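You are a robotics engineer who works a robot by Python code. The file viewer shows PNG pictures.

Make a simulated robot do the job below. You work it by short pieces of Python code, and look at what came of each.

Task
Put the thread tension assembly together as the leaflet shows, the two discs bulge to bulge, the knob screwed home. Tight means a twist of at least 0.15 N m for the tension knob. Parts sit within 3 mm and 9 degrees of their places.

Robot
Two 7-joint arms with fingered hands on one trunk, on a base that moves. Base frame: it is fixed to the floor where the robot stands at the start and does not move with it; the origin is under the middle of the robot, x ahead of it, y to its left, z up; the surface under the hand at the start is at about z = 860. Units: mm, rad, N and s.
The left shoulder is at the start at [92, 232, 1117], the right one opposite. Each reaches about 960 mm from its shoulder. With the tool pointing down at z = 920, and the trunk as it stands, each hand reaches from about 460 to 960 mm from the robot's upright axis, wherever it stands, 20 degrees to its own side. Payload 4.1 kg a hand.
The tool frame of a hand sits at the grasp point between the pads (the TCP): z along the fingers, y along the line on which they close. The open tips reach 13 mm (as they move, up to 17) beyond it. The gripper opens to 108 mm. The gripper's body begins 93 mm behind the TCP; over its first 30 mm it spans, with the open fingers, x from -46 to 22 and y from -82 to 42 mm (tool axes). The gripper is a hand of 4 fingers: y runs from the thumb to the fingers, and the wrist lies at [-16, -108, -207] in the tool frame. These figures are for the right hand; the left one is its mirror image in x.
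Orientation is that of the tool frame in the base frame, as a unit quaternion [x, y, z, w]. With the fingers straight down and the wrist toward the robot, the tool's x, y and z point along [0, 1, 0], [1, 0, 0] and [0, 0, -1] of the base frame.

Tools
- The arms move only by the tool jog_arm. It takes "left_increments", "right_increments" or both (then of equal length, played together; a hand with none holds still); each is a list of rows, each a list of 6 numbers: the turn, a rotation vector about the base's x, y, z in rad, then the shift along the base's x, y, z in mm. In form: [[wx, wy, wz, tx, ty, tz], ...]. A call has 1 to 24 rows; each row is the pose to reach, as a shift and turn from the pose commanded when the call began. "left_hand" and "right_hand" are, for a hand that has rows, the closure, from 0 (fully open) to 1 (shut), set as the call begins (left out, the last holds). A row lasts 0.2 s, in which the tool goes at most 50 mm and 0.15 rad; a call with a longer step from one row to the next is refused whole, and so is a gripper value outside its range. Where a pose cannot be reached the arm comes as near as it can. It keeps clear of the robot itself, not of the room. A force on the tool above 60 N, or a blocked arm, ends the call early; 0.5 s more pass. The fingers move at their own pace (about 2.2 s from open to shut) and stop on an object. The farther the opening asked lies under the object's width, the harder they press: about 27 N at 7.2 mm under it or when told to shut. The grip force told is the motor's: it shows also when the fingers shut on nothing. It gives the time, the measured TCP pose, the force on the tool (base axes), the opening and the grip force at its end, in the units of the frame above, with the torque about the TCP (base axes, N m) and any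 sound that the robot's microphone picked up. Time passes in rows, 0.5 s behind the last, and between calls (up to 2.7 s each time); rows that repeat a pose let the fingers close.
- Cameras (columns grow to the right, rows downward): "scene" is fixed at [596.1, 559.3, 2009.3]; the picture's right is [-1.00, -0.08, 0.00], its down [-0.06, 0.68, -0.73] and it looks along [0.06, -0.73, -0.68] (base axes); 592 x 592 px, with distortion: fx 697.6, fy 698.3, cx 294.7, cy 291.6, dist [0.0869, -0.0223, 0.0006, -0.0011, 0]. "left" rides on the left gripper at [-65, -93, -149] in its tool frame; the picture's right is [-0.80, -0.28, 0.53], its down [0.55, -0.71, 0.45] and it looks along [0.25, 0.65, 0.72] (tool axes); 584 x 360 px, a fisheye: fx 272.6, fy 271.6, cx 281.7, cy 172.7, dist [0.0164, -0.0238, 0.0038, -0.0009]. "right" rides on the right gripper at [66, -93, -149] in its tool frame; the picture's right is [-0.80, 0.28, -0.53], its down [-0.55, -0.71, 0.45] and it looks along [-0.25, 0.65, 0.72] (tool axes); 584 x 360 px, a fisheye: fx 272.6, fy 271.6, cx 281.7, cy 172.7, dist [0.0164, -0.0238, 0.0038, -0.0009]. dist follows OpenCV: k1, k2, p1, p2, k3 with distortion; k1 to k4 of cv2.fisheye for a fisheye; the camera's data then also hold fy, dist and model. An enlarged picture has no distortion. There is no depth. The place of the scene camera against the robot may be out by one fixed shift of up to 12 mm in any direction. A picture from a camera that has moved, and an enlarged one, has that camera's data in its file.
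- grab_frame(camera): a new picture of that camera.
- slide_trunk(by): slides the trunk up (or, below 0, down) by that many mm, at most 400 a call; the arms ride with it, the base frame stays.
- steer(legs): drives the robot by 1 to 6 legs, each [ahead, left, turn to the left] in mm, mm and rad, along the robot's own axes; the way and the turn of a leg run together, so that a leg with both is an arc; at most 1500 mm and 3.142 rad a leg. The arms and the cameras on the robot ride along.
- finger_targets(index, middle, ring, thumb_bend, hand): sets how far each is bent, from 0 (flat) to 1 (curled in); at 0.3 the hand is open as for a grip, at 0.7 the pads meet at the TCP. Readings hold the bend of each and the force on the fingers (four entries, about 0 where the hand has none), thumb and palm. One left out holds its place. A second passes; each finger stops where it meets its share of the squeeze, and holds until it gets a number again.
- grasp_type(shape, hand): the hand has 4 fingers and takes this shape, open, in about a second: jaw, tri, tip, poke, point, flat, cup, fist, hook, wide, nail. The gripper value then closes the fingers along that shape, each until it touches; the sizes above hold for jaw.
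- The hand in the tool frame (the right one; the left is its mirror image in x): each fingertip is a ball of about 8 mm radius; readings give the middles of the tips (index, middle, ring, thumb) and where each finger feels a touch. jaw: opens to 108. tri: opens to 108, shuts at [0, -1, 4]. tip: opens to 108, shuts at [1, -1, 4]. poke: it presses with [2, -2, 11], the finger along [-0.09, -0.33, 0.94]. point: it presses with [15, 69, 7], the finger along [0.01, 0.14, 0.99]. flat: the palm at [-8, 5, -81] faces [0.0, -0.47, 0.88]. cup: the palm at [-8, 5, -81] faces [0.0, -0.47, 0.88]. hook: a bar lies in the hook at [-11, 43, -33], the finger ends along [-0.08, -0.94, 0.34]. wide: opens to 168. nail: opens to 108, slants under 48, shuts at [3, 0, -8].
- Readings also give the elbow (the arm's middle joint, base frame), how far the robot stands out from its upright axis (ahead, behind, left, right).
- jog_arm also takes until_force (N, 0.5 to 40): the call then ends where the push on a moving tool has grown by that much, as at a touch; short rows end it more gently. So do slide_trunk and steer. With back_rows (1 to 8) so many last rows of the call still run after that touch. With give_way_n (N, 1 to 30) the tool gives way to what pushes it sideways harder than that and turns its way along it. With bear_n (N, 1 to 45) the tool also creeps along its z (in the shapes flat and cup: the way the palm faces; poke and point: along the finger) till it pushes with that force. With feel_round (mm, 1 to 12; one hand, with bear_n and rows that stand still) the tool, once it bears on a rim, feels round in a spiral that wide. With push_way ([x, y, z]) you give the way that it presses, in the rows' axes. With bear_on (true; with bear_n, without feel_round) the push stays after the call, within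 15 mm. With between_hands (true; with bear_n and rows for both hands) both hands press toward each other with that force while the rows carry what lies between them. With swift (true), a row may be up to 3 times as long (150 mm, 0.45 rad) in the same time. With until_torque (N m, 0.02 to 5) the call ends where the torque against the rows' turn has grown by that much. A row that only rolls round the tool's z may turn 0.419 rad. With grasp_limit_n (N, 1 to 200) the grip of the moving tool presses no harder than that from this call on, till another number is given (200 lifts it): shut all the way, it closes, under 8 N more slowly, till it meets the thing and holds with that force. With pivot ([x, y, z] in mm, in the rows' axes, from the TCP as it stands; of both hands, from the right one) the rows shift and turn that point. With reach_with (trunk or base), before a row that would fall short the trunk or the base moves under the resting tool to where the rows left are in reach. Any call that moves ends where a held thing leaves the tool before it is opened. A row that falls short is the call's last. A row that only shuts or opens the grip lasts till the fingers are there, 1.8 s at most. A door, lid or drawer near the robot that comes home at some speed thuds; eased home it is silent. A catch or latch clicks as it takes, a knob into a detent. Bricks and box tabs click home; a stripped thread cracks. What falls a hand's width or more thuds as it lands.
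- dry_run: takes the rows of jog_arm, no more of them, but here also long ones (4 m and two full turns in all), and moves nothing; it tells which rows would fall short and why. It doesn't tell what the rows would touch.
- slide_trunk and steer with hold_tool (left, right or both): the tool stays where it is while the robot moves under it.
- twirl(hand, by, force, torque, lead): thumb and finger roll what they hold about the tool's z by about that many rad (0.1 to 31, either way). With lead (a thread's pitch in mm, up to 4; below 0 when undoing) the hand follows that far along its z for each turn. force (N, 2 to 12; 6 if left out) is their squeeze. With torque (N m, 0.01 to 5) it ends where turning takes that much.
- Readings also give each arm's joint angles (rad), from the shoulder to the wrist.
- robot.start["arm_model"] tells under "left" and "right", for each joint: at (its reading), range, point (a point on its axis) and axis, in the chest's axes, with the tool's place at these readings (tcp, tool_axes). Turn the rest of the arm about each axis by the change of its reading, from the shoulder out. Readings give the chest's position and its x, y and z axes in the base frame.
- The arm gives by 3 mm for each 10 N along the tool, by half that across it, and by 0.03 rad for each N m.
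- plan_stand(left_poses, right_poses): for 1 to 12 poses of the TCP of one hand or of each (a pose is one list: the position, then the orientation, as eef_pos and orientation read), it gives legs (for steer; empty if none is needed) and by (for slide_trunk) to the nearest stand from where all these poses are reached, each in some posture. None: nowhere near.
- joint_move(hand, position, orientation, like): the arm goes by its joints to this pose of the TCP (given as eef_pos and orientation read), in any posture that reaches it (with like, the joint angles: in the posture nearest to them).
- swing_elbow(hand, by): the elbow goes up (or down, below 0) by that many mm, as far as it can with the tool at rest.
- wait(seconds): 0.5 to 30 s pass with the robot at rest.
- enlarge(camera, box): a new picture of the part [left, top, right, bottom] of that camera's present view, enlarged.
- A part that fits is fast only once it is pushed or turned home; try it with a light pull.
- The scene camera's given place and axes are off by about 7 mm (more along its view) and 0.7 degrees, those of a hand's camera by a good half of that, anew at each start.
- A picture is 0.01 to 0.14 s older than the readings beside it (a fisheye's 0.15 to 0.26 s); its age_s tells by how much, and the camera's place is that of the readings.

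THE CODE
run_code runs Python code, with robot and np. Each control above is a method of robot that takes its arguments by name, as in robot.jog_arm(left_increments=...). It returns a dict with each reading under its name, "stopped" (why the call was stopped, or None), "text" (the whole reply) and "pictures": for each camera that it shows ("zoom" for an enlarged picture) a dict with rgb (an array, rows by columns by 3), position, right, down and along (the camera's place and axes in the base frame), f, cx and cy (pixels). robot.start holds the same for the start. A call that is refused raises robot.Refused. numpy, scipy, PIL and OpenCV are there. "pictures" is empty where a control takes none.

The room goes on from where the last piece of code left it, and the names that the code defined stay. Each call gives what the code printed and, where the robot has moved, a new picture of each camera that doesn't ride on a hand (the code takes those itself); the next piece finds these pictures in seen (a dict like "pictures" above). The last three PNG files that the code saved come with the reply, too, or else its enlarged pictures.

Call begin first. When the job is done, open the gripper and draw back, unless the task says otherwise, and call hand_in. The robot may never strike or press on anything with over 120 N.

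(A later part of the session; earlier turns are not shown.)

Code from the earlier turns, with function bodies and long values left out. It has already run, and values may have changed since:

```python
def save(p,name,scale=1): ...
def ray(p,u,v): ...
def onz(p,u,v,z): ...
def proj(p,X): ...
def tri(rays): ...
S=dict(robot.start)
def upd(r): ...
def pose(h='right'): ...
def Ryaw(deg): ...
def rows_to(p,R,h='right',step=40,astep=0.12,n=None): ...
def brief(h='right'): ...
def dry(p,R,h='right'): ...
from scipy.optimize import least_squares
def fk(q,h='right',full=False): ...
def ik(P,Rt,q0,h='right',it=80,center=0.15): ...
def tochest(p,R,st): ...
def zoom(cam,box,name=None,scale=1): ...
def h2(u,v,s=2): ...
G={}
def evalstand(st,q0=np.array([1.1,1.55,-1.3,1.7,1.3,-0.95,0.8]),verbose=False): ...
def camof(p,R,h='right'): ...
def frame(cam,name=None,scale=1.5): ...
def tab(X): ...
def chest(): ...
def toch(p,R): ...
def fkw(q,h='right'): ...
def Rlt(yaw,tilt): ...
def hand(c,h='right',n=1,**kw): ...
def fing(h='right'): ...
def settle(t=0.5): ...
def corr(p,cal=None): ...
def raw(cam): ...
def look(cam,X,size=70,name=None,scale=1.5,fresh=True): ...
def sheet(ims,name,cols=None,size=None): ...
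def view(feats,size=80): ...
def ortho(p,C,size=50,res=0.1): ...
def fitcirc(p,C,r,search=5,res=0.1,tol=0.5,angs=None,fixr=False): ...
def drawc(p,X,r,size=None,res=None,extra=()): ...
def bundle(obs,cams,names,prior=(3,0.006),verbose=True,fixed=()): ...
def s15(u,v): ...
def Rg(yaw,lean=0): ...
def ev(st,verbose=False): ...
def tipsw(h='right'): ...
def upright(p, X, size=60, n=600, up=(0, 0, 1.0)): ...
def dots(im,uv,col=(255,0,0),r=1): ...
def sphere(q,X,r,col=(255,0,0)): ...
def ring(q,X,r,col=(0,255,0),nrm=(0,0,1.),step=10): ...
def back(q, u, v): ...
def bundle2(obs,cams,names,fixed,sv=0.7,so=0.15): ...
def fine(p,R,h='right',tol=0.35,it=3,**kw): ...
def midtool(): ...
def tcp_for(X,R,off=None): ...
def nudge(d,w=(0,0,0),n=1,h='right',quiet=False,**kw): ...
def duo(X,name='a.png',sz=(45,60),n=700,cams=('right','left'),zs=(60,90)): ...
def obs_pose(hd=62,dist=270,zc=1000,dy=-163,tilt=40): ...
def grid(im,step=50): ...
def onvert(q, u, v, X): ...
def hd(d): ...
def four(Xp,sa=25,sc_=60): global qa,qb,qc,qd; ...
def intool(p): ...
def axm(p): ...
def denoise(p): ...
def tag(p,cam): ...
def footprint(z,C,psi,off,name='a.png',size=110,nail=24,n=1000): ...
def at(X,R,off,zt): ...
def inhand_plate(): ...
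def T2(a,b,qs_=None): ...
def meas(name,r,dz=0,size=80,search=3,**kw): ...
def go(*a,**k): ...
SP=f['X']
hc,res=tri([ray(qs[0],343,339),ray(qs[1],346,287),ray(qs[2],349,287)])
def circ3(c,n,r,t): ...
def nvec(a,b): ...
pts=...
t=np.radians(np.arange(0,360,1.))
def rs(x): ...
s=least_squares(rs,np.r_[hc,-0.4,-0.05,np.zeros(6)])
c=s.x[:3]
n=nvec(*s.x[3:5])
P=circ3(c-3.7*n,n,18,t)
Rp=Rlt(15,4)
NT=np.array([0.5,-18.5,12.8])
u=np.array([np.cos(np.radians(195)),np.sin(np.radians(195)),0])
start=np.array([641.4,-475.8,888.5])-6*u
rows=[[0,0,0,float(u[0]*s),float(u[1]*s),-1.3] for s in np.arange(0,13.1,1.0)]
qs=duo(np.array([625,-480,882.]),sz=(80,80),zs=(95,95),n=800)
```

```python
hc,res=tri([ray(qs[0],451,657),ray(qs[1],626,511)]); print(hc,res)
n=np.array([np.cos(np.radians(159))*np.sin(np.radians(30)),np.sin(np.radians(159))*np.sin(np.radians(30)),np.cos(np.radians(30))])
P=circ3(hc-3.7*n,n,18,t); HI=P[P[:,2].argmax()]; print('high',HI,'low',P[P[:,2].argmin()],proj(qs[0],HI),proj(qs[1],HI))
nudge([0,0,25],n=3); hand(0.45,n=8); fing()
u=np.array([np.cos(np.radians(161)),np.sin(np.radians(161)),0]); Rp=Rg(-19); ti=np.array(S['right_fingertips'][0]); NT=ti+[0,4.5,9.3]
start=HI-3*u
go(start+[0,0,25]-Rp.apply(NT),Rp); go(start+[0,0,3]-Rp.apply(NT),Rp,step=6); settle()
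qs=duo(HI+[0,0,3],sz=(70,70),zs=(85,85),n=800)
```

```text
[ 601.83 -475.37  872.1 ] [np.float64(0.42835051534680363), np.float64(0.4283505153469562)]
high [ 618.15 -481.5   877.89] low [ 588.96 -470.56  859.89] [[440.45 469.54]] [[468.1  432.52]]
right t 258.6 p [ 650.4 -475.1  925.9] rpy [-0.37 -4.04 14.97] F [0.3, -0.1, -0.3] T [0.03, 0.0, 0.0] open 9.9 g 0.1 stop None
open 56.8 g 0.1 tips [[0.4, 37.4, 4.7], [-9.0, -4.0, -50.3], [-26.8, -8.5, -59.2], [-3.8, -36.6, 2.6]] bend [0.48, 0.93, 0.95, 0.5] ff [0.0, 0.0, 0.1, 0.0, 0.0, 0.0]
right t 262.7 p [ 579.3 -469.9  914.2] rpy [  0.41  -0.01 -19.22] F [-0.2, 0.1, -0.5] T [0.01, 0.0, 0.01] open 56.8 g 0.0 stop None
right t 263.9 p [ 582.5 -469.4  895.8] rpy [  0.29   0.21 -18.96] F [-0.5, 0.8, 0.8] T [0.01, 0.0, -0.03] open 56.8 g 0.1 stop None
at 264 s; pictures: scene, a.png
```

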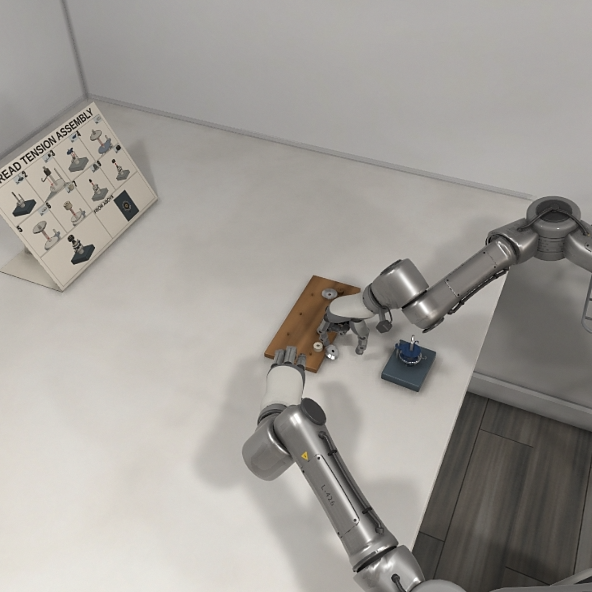

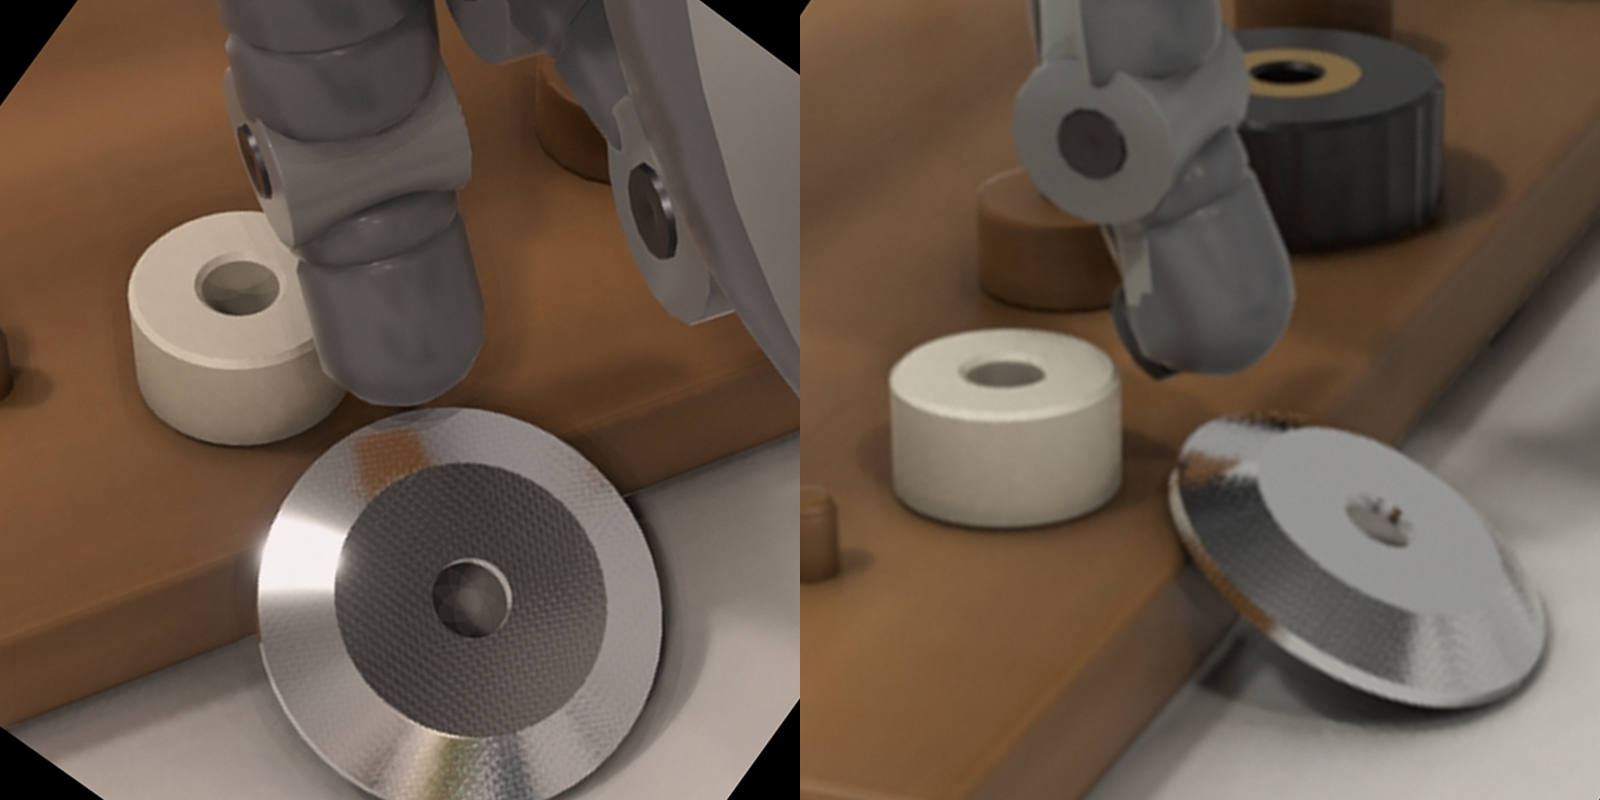

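```python
rows=[[0,0,0,0,0,-z] for z in(1.5,3,4.5,6)]+[[0,0,0,float(u[0]*s),float(u[1]*s),float(-6-min(s,12)*0.12)] for s in np.arange(1,17.1,1.0)]
r=upd(robot.jog_arm(right_increments=rows,until_force=2.5)); brief(); settle()
qs=duo(np.array([597,-474,870.]),sz=(85,85),zs=(100,100),n=800)
```

```text
right t 268.9 p [ 566.4 -463.   889.3] rpy [  0.29   0.21 -19.06] F [-0.3, -0.6, -0.8] T [0.04, 0.0, 0.0] open 56.8 g 0.0 stop None
at 269 s; pictures: scene, a.png
```

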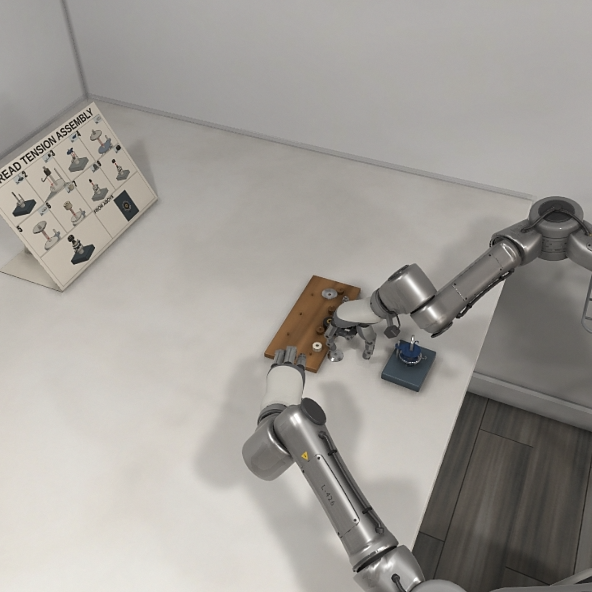

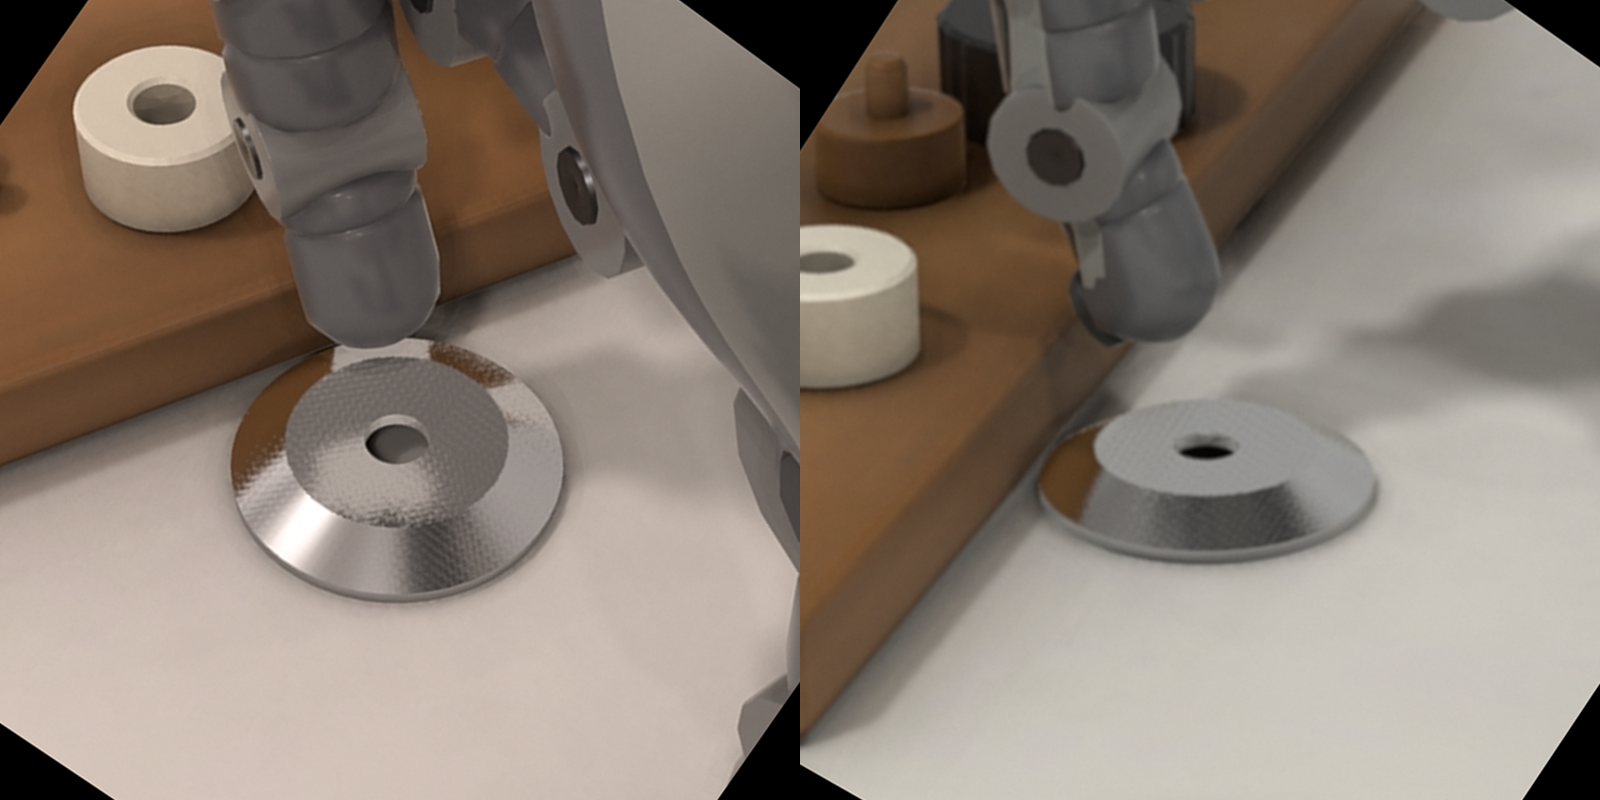

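```python
G['discA']=onz(qs[0],397,439,865.8); print(G['discA'])
nudge([0,0,55],n=4); r=upd(robot.grasp_type(shape='nail',hand='right')); hand(0.67,n=12); fing()
def nailset(name,Rp,zs,off=(0.0,1.6),htop=4.4,rh=3.45,bear=3):
    # zs: TCP height at which the nails stand on the surface
    G[name][2]=zs+htop
    go(at(G[name],Rp,off,zs+45),Rp); go(at(G[name],Rp,off,zs+12),Rp,step=10); settle()
    f,t=meas(name,rh); p,R=pose(); X=f['X']; d=at(X,R,off,zs+4)-p
    nudge(d,n=3)
    upd(robot.jog_arm(right_increments=[[0,0,0,0,0,0]]*10,bear_n=bear)); brief(); fing()
    p,R=pose(); G[name]=np.r_[X[:2],p[2]+htop]; return meas(name,rh)
Rp=Rlt(66,1.0)
go((590,-475,940),Rp)
f,t=nailset('discA',Rp,861.5)
qs=duo(G['discA'],sz=(75,75),zs=(90,100),n=800)
```

```text
[ 595.87 -472.4   865.8 ]
right t 270.6 p [ 566.8 -462.3  944.8] rpy [  0.29   0.21 -19.06] F [1.3, 1.1, -0.1] T [-0.01, -0.02, -0.01] open 56.8 g 0.0 stop None
open 36.1 g 0.0 tips [[1.3, 24.8, -7.6], [-9.0, -4.6, -51.3], [-26.8, -8.5, -59.2], [-1.0, -26.1, -8.9]] bend [0.64, 0.93, 0.95, 0.3] ff [0.0, 0.0, 0.1, 0.0, 0.1, 0.0]
right t 278.8 p [ 588.9 -476.4  939.9] rpy [-0.28 -1.46 66.24] F [0.2, -0.4, 0.1] T [0.04, -0.02, -0.02] open 36.4 g 0.1 stop None
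right t 279.5 p [ 594.4 -472.3  906.7] rpy [ 0.1  -0.45 65.99] F [0.1, 0.4, 0.8] T [-0.01, 0.04, 0.0] open 36.4 g 0.1 stop None
right t 281.3 p [ 596.3 -475.4  872.9] rpy [-0.01 -1.06 65.87] F [0.2, -0.3, 0.0] T [0.01, 0.02, -0.01] open 36.4 g 0.1 stop None
discA [ 594.96 -473.69  865.9 ] r 3.47 q 0.71 tool [1.97 0.98 6.92]
right t 282.8 p [ 594.6 -472.8  866.2] rpy [-0.01 -1.06 65.87] F [0.2, 0.2, -0.2] T [0.03, -0.01, 0.0] open 36.4 g 0.0 stop None
right t 285.1 p [ 593.8 -473.6  860.1] rpy [-0.01 -1.06 65.87] F [1.1, -0.6, 3.6] T [0.0, 0.02, 0.03] open 34.6 g 0.0 stop None
open 34.6 g 0.0 tips [[1.4, 24.9, -7.0], [-9.0, -4.6, -51.3], [-26.8, -8.5, -59.2], [-1.0, -26.1, -8.9]] bend [0.64, 0.93, 0.95, 0.29] ff [1.9, 0.1, 0.1, 0.0, 2.2, 0.1]
discA [ 595.44 -472.7   864.5 ] r 3.49 q 0.7 tool [-1.13  1.58 -4.37]
at 285 s; pictures: scene, a.png
```

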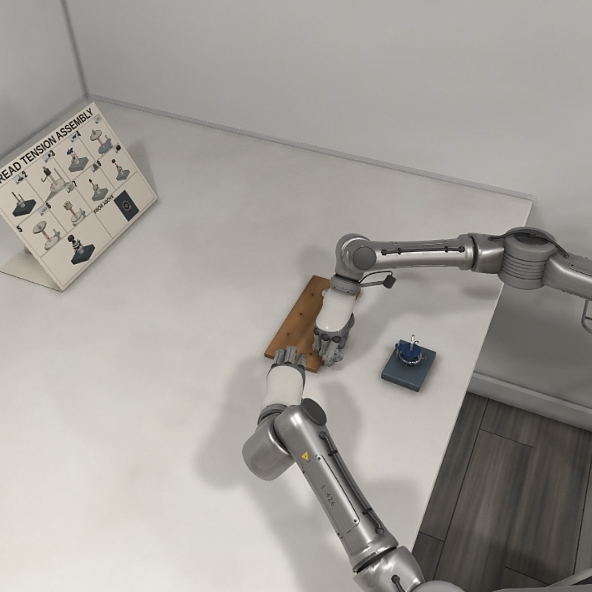

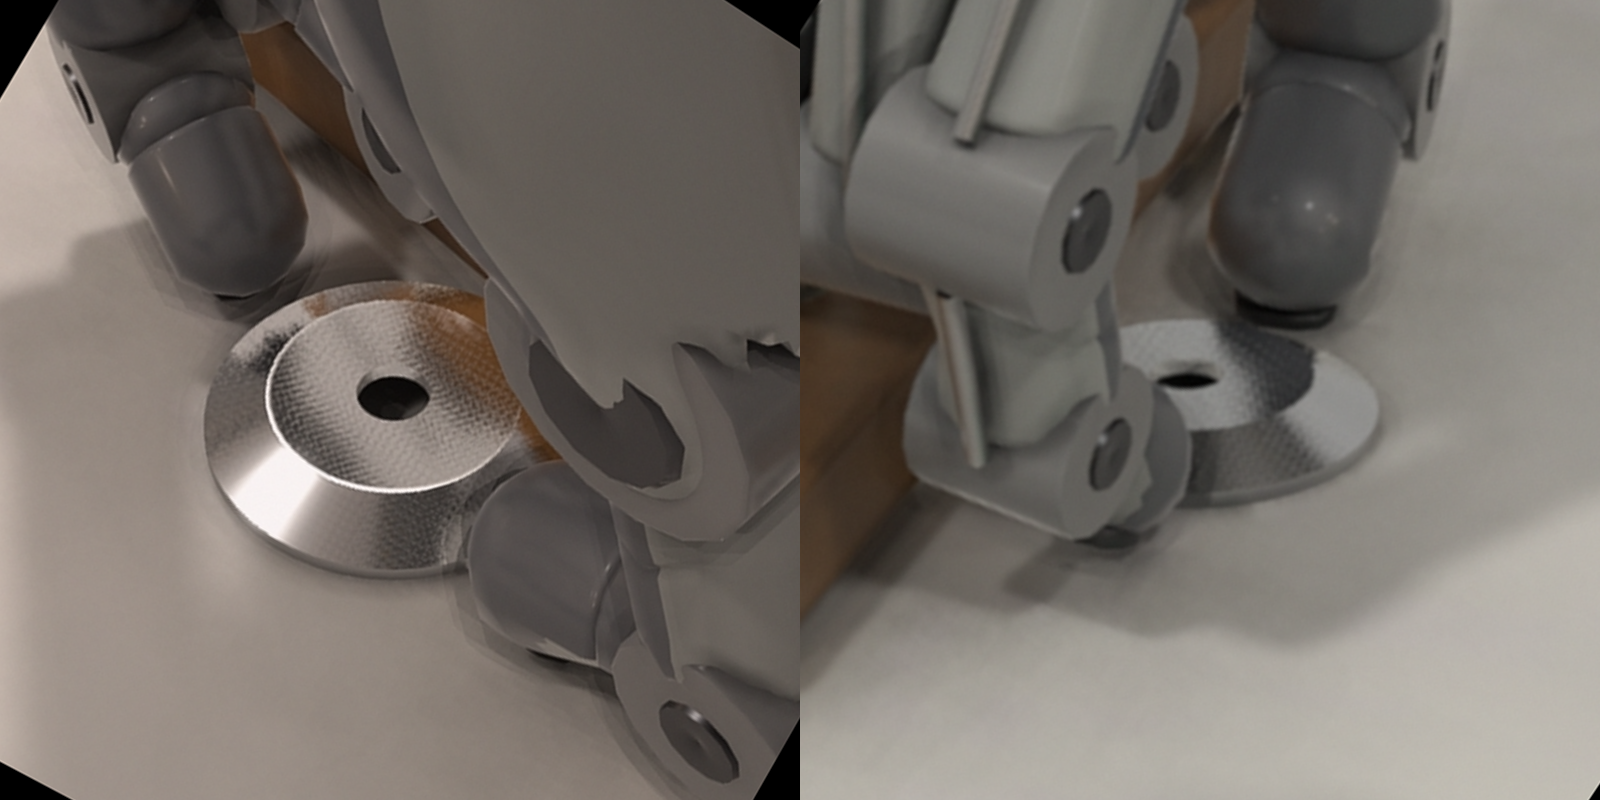

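```python
def inhand(zt=-4.4,r=3.45,tagn=''):
    p,R=pose(); X=p+R.apply([0,1.5,zt]); z=look('right',X,70); f=fitcirc(z,X,r,search=3); t=R.inv().apply(f['X']-p)
    print(tagn,'t',S['time'],'hole',t,'q',round(f['q'],2),'open',S['right_opening'],'ff',S['right_finger forces'][0],S['right_finger forces'][4],'z',p[2]); return t
r=upd(robot.jog_arm(right_increments=[[0,0,0,0,0,0]]*12,right_hand=1.0,bear_n=3,grasp_limit_n=2.5)); brief(); fing(); inhand(tagn='shut')
r=nudge([0,0,7],n=2,quiet=True); inhand(tagn='lift')
settle(2); inhand(tagn='rest')
p,R=pose(); go((560,-458,p[2]),Rlt(15,1.0),step=8,astep=0.1,quiet=True); inhand(tagn='move')
settle(1); inhand(tagn='rest')
p,R=pose(); qs=duo(p+R.apply([0,1,-2]),sz=(55,55),zs=(70,80),n=800)
```

```text
right t 287.6 p [ 593.7 -473.2  859.9] rpy [ 0.02 -1.17 65.87] F [1.2, 0.1, 3.4] T [0.05, -0.01, -0.02] open 27.6 g 1.8 stop None
open 27.6 g 1.8 tips [[1.3, 21.9, -7.1], [-9.4, -4.2, -57.4], [-27.2, -7.4, -65.1], [0.3, -22.8, -9.1]] bend [0.68, 0.96, 0.98, 0.29] ff [5.1, 0.0, 0.0, 0.1, 3.2, 0.1]
shut t 287.6 hole [-1.05  0.75 -4.42] q 0.71 open 27.6 ff 5.1 3.2 z 859.9
lift t 288.4 hole [-1.02  0.79 -4.41] q 0.86 open 27.5 ff 2.4 2.2 z 866.7
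rest t 290.4 hole [-1.02  0.79 -4.41] q 0.87 open 27.5 ff 2.3 2.2 z 866.3
Traceback (most recent call last):
  File "code84", line 8, in <module>
    p,R=pose(); go((560,-458,p[2]),Rlt(15,1.0),step=8,astep=0.1,quiet=True); inhand(tagn='move')
                ~~^^^^^^^^^^^^^^^^^^^^^^^^^^^^^^^^^^^^^^^^^^^^^^^^^^^^^^^^^
  File "code71", line 5, in go
    if r.get('stopped') and 'until_force' not in k: raise RuntimeError(r['stopped'])
                                                    ^^^^^^^^^^^^^^^^^^^^^^^^^^^^^^^^
RuntimeError: stopped in row 9 (right hand): the held thing left the tool; the commanded pose is now the measured one
at 293 s; pictures: scene, 725_zoom.png, 728_zoom.png, 731_zoom.png
```

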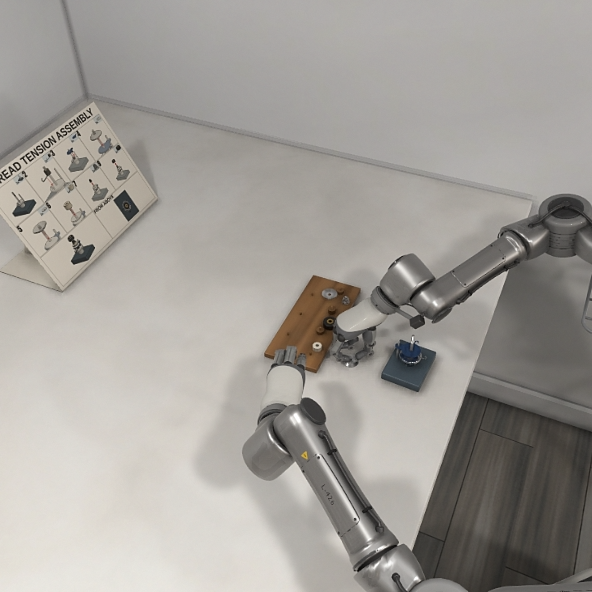

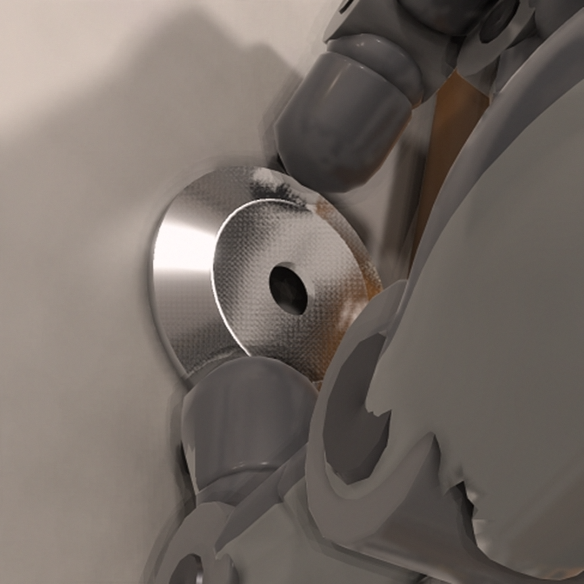

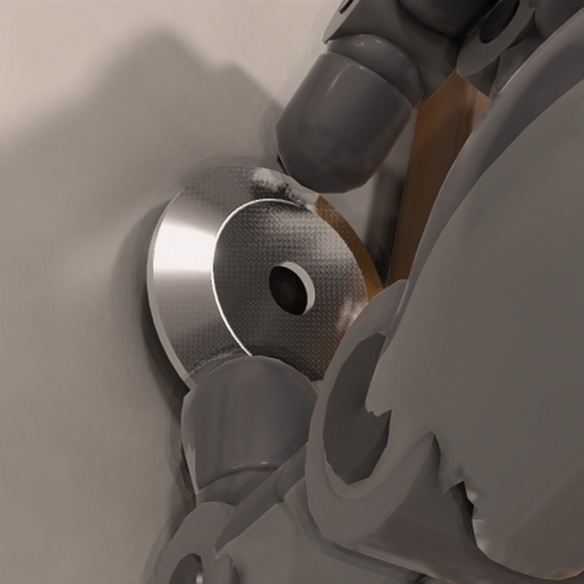

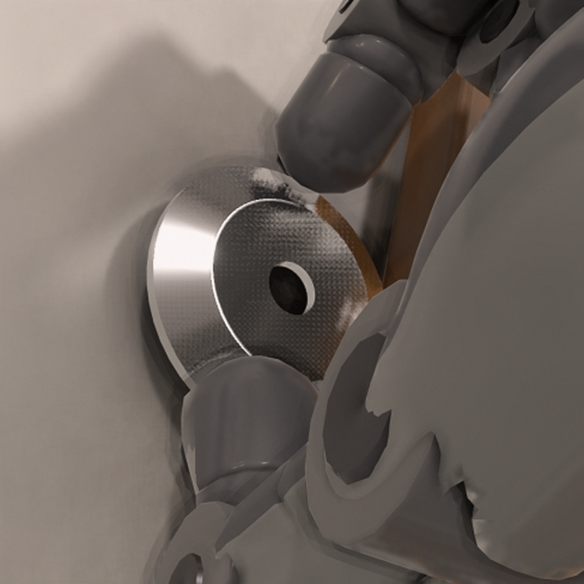

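```python
print(S['text'][:1500]); settle(); brief(); fing()
p,R=pose(); qs=duo(p+R.apply([0,1,0]),sz=(75,75),zs=(90,100),n=800)
```

```text
time: 292.9
left_eef_pos: [670.3, -291.4, 965.2]
left_orientation: [0.951, -0.015, -0.002, 0.308]
left_force: [-0.1, 0.6, 0.7]
left_torque: [-0.04, 0.0, 0.01]
left_opening: 107.8
left_gripper_force: 0.0
left_shape: jaw
left_bend: [0.3, 0.3, 0.3, 0.3]
left_finger forces: [0.0, 0.0, 0.1, 0.1, 0.0, 0.0]
left_fingertips: [[-8.9, 61.1, 3.8], [10.1, 61.8, 4.2], [28.5, 62.2, -0.5], [7.6, -60.7, 1.6]]
left_joint angles: [1.171, 0.661, -0.77, 1.213, 2.073, -0.819, -0.901]
left_elbow: [440.8, 154.2, 1055.3]
right_eef_pos: [560.4, -458.2, 868.1]
right_orientation: [0.607, 0.794, 0.01, 0.008]
right_force: [0.2, -0.3, 0.5]
right_torque: [0.03, 0.02, -0.01]
right_opening: 10.4
right_gripper_force: 0.0
right_shape: nail
right_bend: [0.72, 0.93, 0.95, 0.29]
right_finger forces: [0.1, 0.1, 0.0, 0.0, 0.0, 0.0]
right_fingertips: [[1.1, 14.0, -6.4], [-9.9, -3.7, -51.4], [-27.8, -7.6, -60.4], [-0.1, -15.3, -8.8]]
right_joint angles: [1.276, 0.963, -1.349, 1.693, 1.159, -0.78, 0.565]
right_elbow: [131.9, -628.8, 1115.6]
right joints allow a turn about the tool's z of: [2.793, -1.571]
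trunk travel left (down, up): [-629.0, 311.0]
robot x, y, heading: [-94.9, -62.7, -0.335]
stands out: [850.0, 289.0, 465.0, 538.0]
chest position: [-90.3, -63.1, 1122.2]
chest axes: [[0.9459, -0.3244, -0.0053], [0.3244, 0.9459, 0.0003], [0.0049, -0.002, 1.0]]
stopped in row 9 (right hand): the held thing left the tool; the commanded pose is now the measured one
right t 293.7 p [ 560.5 -458.1  868.2] rpy [-0.03 -1.47 15.21] F [-0.6, 0.1, 0.2] T [-0.03, 0.0, 0.02] open 0.0 g 2.0 stop None
open 0.0 g 2.0 tips [[3.2, 6.2, -7.9], [-9.9, -3.5, -52.8], [-26.7, -8.3, -61.7], [2.0, -6.5, -8.9]] bend [0.74, 0.94, 0.97, 0.3] ff [0.0, 0.0, 0.0, 0.0, 0.1, 0.0]
at 294 s; pictures: scene, a.png
```

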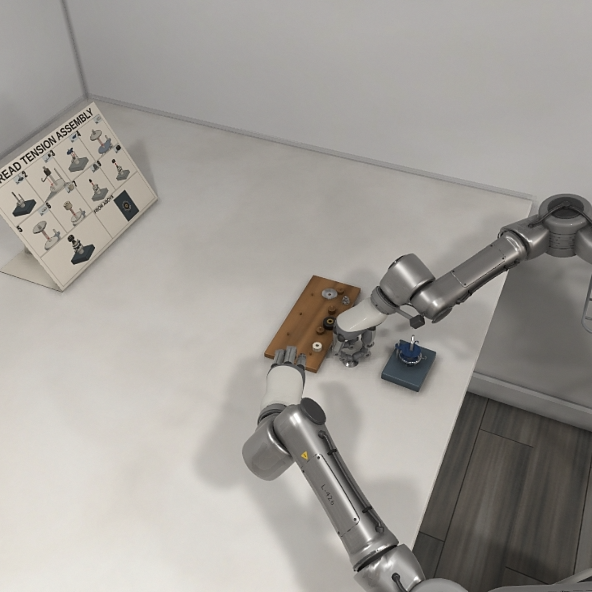

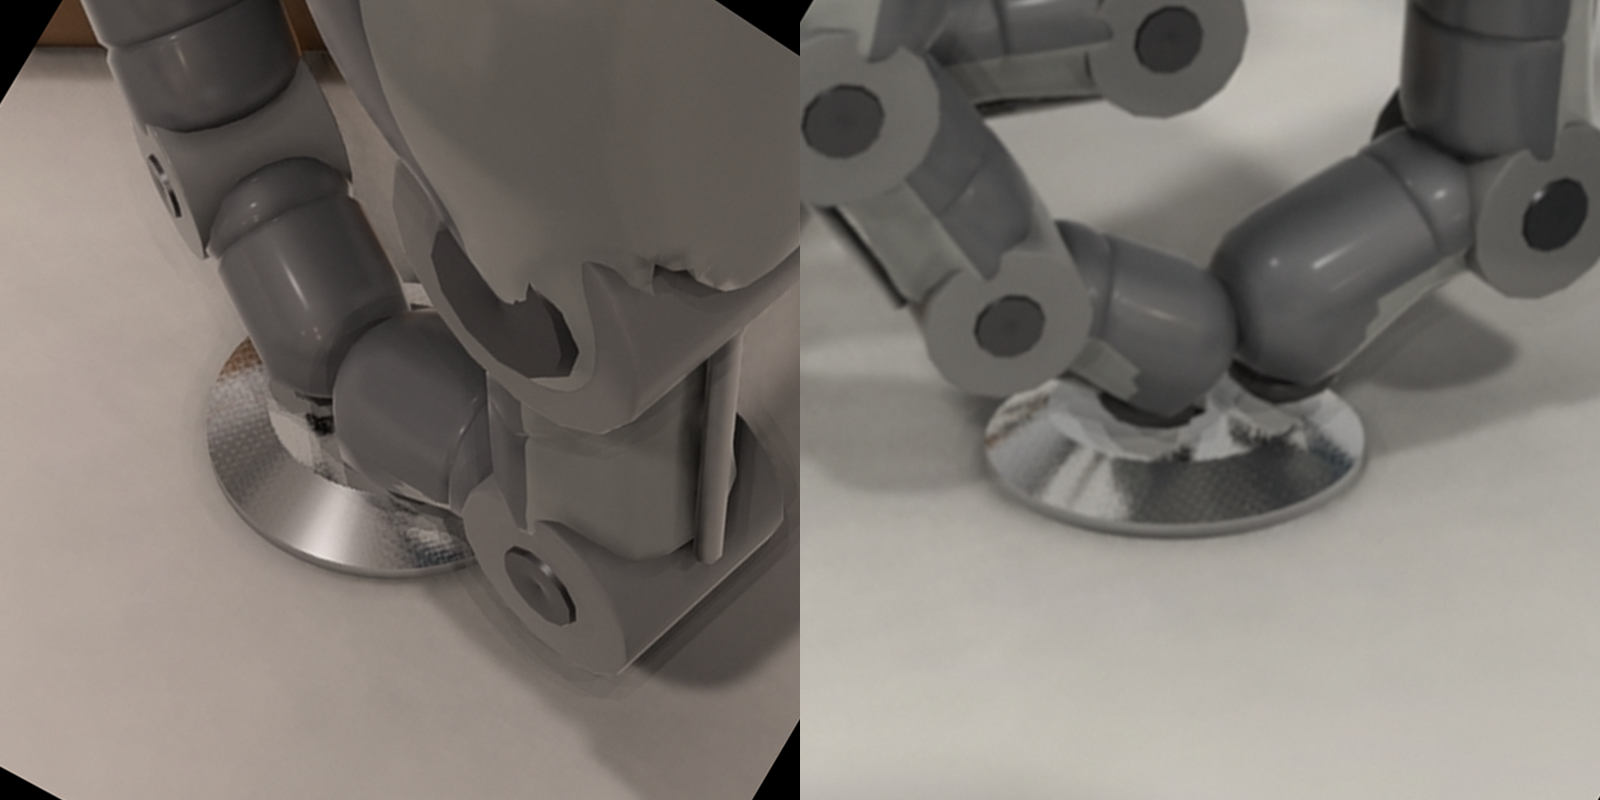

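```python
nudge([0,0,15],n=2,quiet=True); hand(0.67,n=8); 
G['discA']=np.array([562,-457.,865.5]); settle(); f,t=meas('discA',3.45,search=6); G['discA']=f['X']
def nailset(name,Rp,zs,off=(-0.3,1.4),htop=4.4,rh=3.45,bear=3,high=True):
    G[name][2]=zs+htop
    if high: go(at(G[name],Rp,off,zs+45),Rp,quiet=True)
    go(at(G[name],Rp,off,zs+11),Rp,step=10,quiet=True); settle()
    f,t=meas(name,rh); p,R=pose(); X=f['X']; d=at(X,R,off,zs+3.5)-p
    nudge(d,n=3,quiet=True)
    upd(robot.jog_arm(right_increments=[[0,0,0,0,0,0]]*10,bear_n=bear)); brief(); fing()
    p,R=pose(); G[name]=np.r_[X[:2],p[2]+htop]; return meas(name,rh)
Rp=Rlt(5,1.0)
f,t=nailset('discA',Rp,861,high=False)
r=upd(robot.jog_arm(right_increments=[[0,0,0,0,0,0]]*10,right_hand=1.0,bear_n=3,grasp_limit_n=12)); brief(); fing(); inhand(tagn='shut')
p,R=pose(); q1=duo(p+R.apply([0,1,-2]),name=None,sz=(55,55),zs=(70,80),n=800)
r=nudge([0,0,8],n=2); inhand(tagn='lift')
p,R=pose(); q2=duo(p+R.apply([0,1,-2]),name=None,sz=(55,55),zs=(70,80),n=800); sheet(q1+q2,'a.png',2,800)
```

```text
discA [ 563.6  -459.13  865.5 ] r 3.52 q 0.57 tool [-0.57  2.72 16.98]
discA [ 562.72 -458.5   865.4 ] r 3.48 q 0.7 tool [-1.06  0.41  5.31]
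right t 302.6 p [ 561.4 -459.5  861. ] rpy [ 0.11 -1.3   5.03] F [-1.0, 1.8, 2.5] T [-0.02, 0.04, -0.05] open 35.9 g 0.0 stop None
open 35.9 g 0.0 tips [[1.3, 26.2, -8.0], [-8.9, -3.8, -51.4], [-26.2, -8.3, -59.7], [-1.5, -26.4, -8.5]] bend [0.64, 0.93, 0.95, 0.29] ff [0.2, 0.0, 0.0, 0.1, 2.9, 0.0]
discA [ 563.04 -459.61  865.4 ] r 3.49 q 0.71 tool [-0.24  1.72 -4.36]
right t 305.1 p [ 561.5 -459.7  860.9] rpy [ 0.11 -1.3   5.03] F [0.7, 0.5, 2.6] T [-0.03, -0.01, -0.01] open 27.0 g 12.3 stop None
open 27.0 g 12.3 tips [[1.6, 21.5, -7.2], [-8.4, -3.2, -64.4], [-26.8, -3.5, -70.4], [-0.1, -22.3, -8.8]] bend [0.68, 1.0, 1.0, 0.29] ff [12.4, 0.0, 0.1, 0.1, 12.2, 0.0]
shut t 305.1 hole [ 0.35  1.58 -4.4 ] q 0.66 open 27.0 ff 12.4 12.2 z 860.9
right t 306.0 p [ 559.8 -459.7  867. ] rpy [ 0.11 -1.3   5.03] F [-0.8, 0.1, 0.4] T [0.01, -0.02, 0.0] open 26.3 g 5.5 stop None
lift t 306.0 hole [ 1.19  0.21 -4.43] q 0.47 open 26.3 ff 4.7 4.8 z 867.0
at 306 s; pictures: scene, a.png
```

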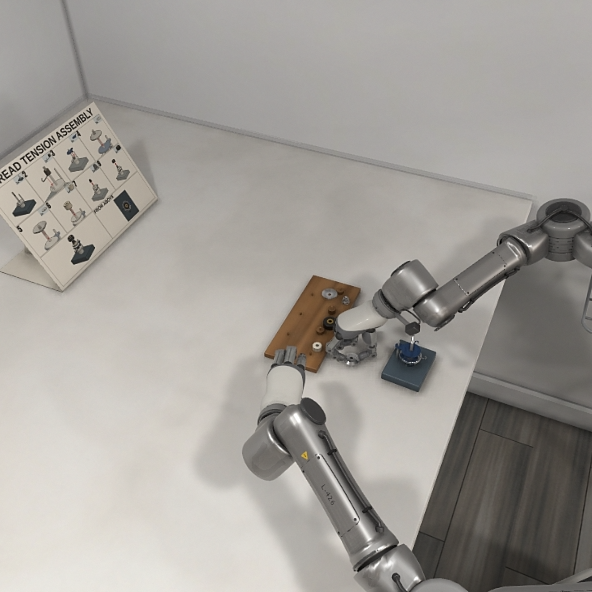

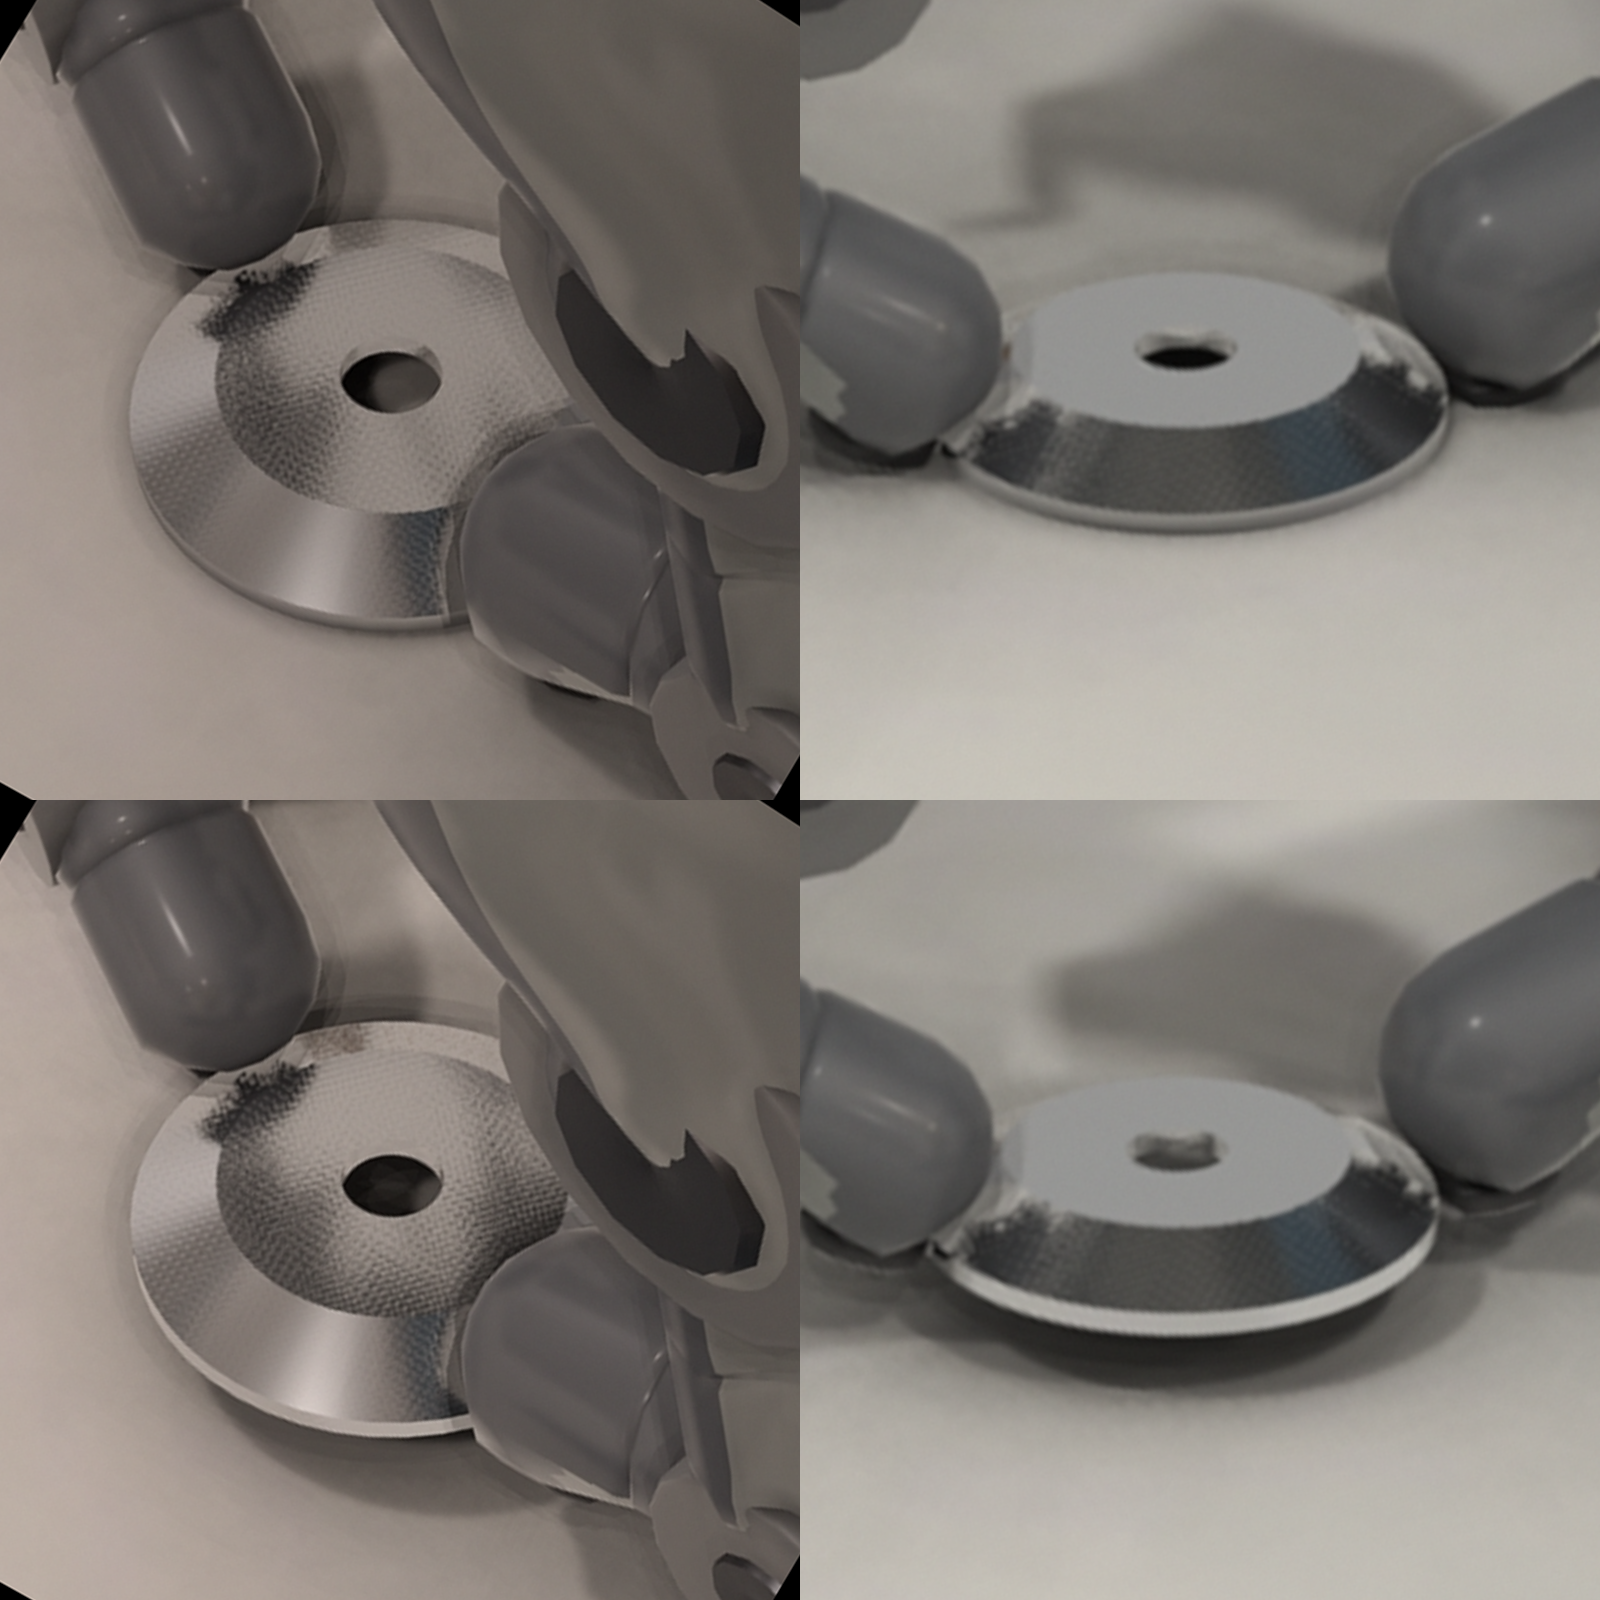

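```python
LOG=[]
def track(tagn):
    z=tag(zoom('right',[232,175,332,275]),'right'); p,R=pose()
    X=p+R.apply([0.3,1.3,-0.8]); f=fitcirc(z,X,18,search=1.5,tol=0.4,fixr=True,angs=np.arange(40,150,2)+np.degrees(np.arctan2(*R.apply([0,1,0])[1::-1])))
    t=R.inv().apply(f['X']-p); LOG.append(z)
    print(tagn,'t',S['time'],'rim c',t,'q',round(f['q'],2),'open',S['right_opening'],'g',S['right_gripper_force'],'ff',S['right_finger forces'][0],S['right_finger forces'][4],'z',p[2],S['stopped'])
track('start')
def smooth(d,w=(0,0,0),n=6,**kw):
    s=(1-np.cos(np.pi*np.arange(1,n+1)/n))/2
    return upd(robot.jog_arm(right_increments=[[float(x) for x in np.r_[np.array(w,float)*k,np.array(d,float)*k]] for k in s],**kw))
for nm,d,w,n in (('y+',(0,30,2),(0,0,0),6),('y-',(0,-30,0),(0,0,0),6),('x+',(10,20,0),(0,0,0),6),('x-',(-10,-20,0),(0,0,0),6),('rot',(0,0,0),(0,0,0.35),6),('rot-',(0,0,0),(0,0,-0.35),6)):
    r=smooth(d,w,n)
    if r['stopped']: print(nm,r['stopped']); break
    track(nm)
sheet(LOG,'a.png',4,450)
```

```text
start t 306.0 rim c [ 0.93  0.14 -0.83] q 0.6 open 26.3 g 5.5 ff 4.7 4.8 z 867.0 None
y+ t 307.7 rim c [ 0.98  0.37 -0.82] q 0.58 open 27.1 g 5.5 ff 5.0 5.1 z 869.2 None
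y- t 309.1 rim c [ 0.99  0.37 -0.82] q 0.6 open 27.1 g 5.3 ff 4.9 5.1 z 870.1 None
x+ t 310.6 rim c [ 0.99  0.36 -0.82] q 0.6 open 27.1 g 5.4 ff 5.0 5.2 z 870.1 None
x- t 312.2 rim c [ 0.99  0.35 -0.82] q 0.62 open 27.1 g 5.7 ff 5.0 5.1 z 869.4 None
rot t 313.9 rim c [ 0.99  0.25 -0.82] q 0.65 open 26.5 g 6.1 ff 5.1 5.2 z 869.9 None
rot- t 315.6 rim c [ 1.    0.19 -0.81] q 0.67 open 26.6 g 5.2 ff 5.0 5.3 z 869.2 None
at 316 s; pictures: scene, a.png
```

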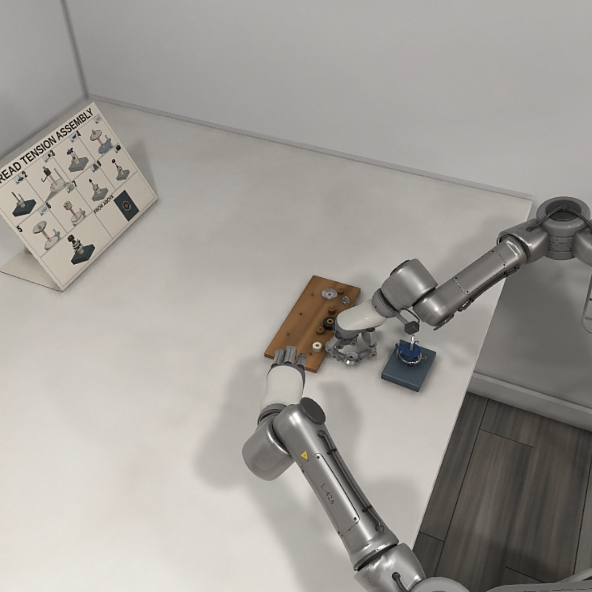

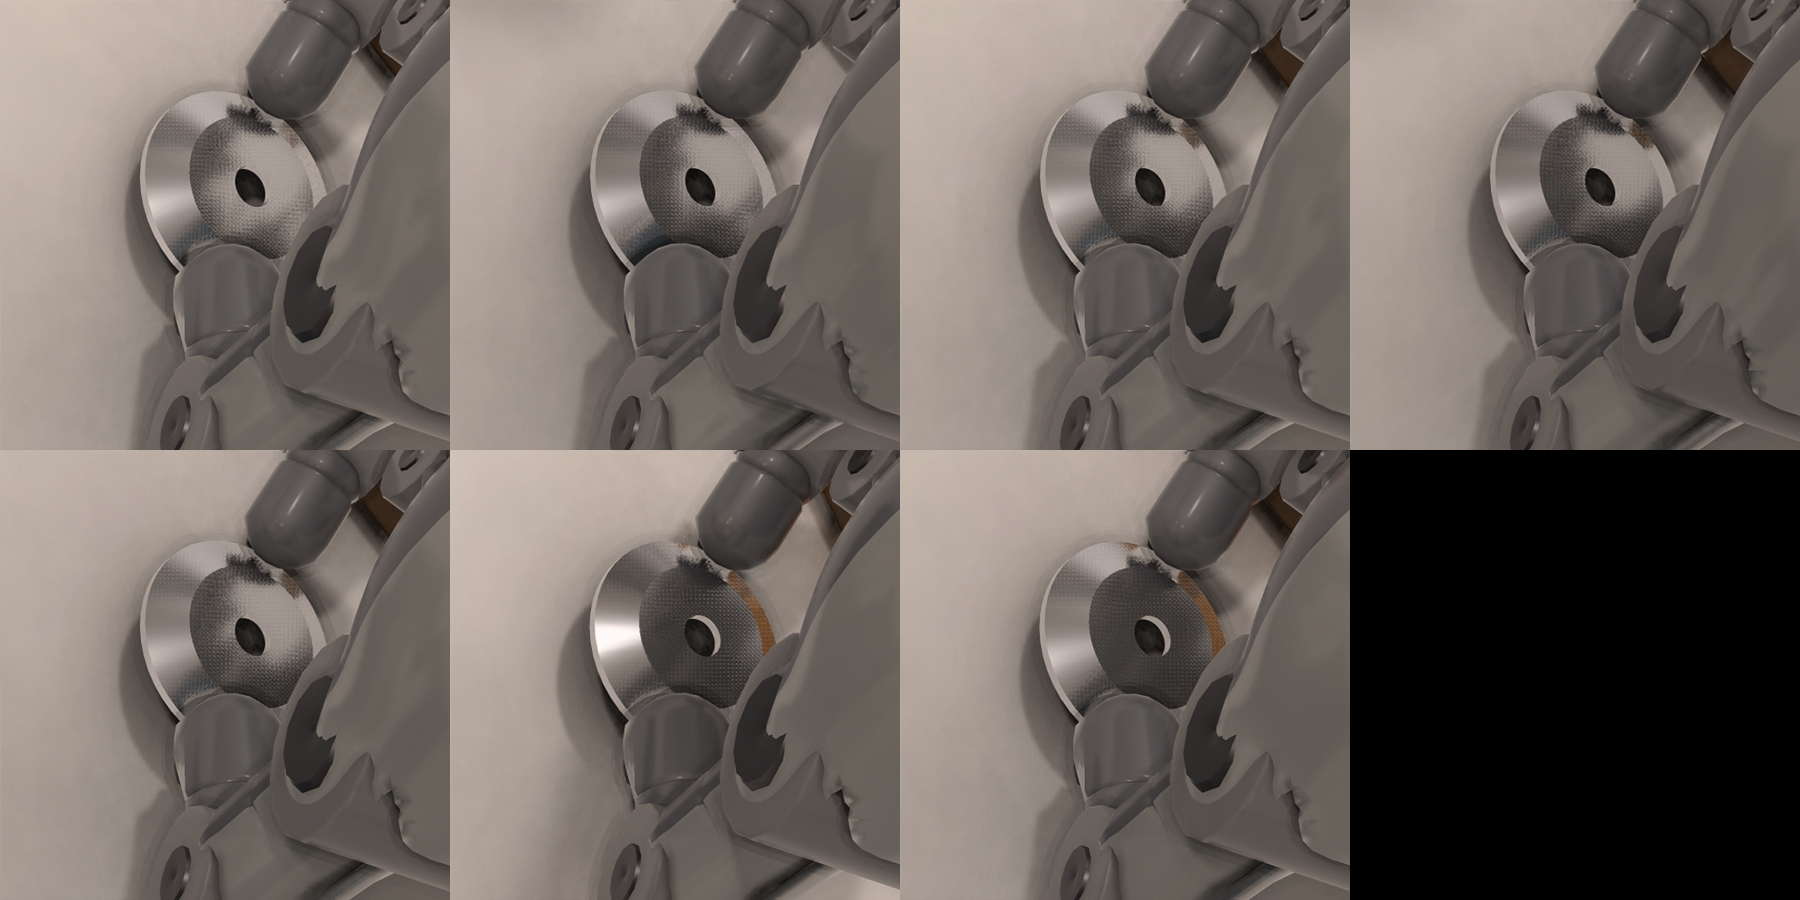

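```python
def chk(r):
    if r['stopped']: raise RuntimeError(r['stopped'])
HA=np.array([0.4,1.0,-4.4])
chk(smooth((0,0,45),n=6)); track('up1')
p,R=pose(); chk(smooth((-25,5,976-p[2]),n=7)); track('up2')
p,R=pose(); chk(smooth(at(G['posttop'],R,HA[:2],973)-p,n=9)); track('over')
pL,RL=obs_pose(hd=80,dist=270); go(pL,RL,'left',step=25); settle(); track('left moved')
qs=duo(G['posttop']+[0,0,-8],sz=(80,80),zs=(95,95),n=900)
```

```text
up1 t 317.3 rim c [ 0.51  1.   -0.8 ] q 0.87 open 26.5 g 6.2 ff 5.0 5.2 z 914.5 None
up2 t 319.2 rim c [ 1.09 -0.17 -0.83] q 0.64 open 26.5 g 5.2 ff 4.9 5.0 z 975.5 None
over t 321.5 rim c [ 1.05  0.22 -0.82] q 0.58 open 26.6 g 5.1 ff 4.2 4.4 z 973.0 None
left t 323.0 p [ 569.8 -337.5  944.4] rpy [  0.29 -39.71 -83.03] F [-0.4, 0.1, -0.5] T [0.01, 0.02, 0.01] open 107.8 g 0.1 stop None
left moved t 323.5 rim c [ 1.11 -0.12 -0.82] q 0.71 open 26.3 g 5.5 ff 4.3 4.6 z 971.9 None
at 323 s; pictures: scene, a.png
```

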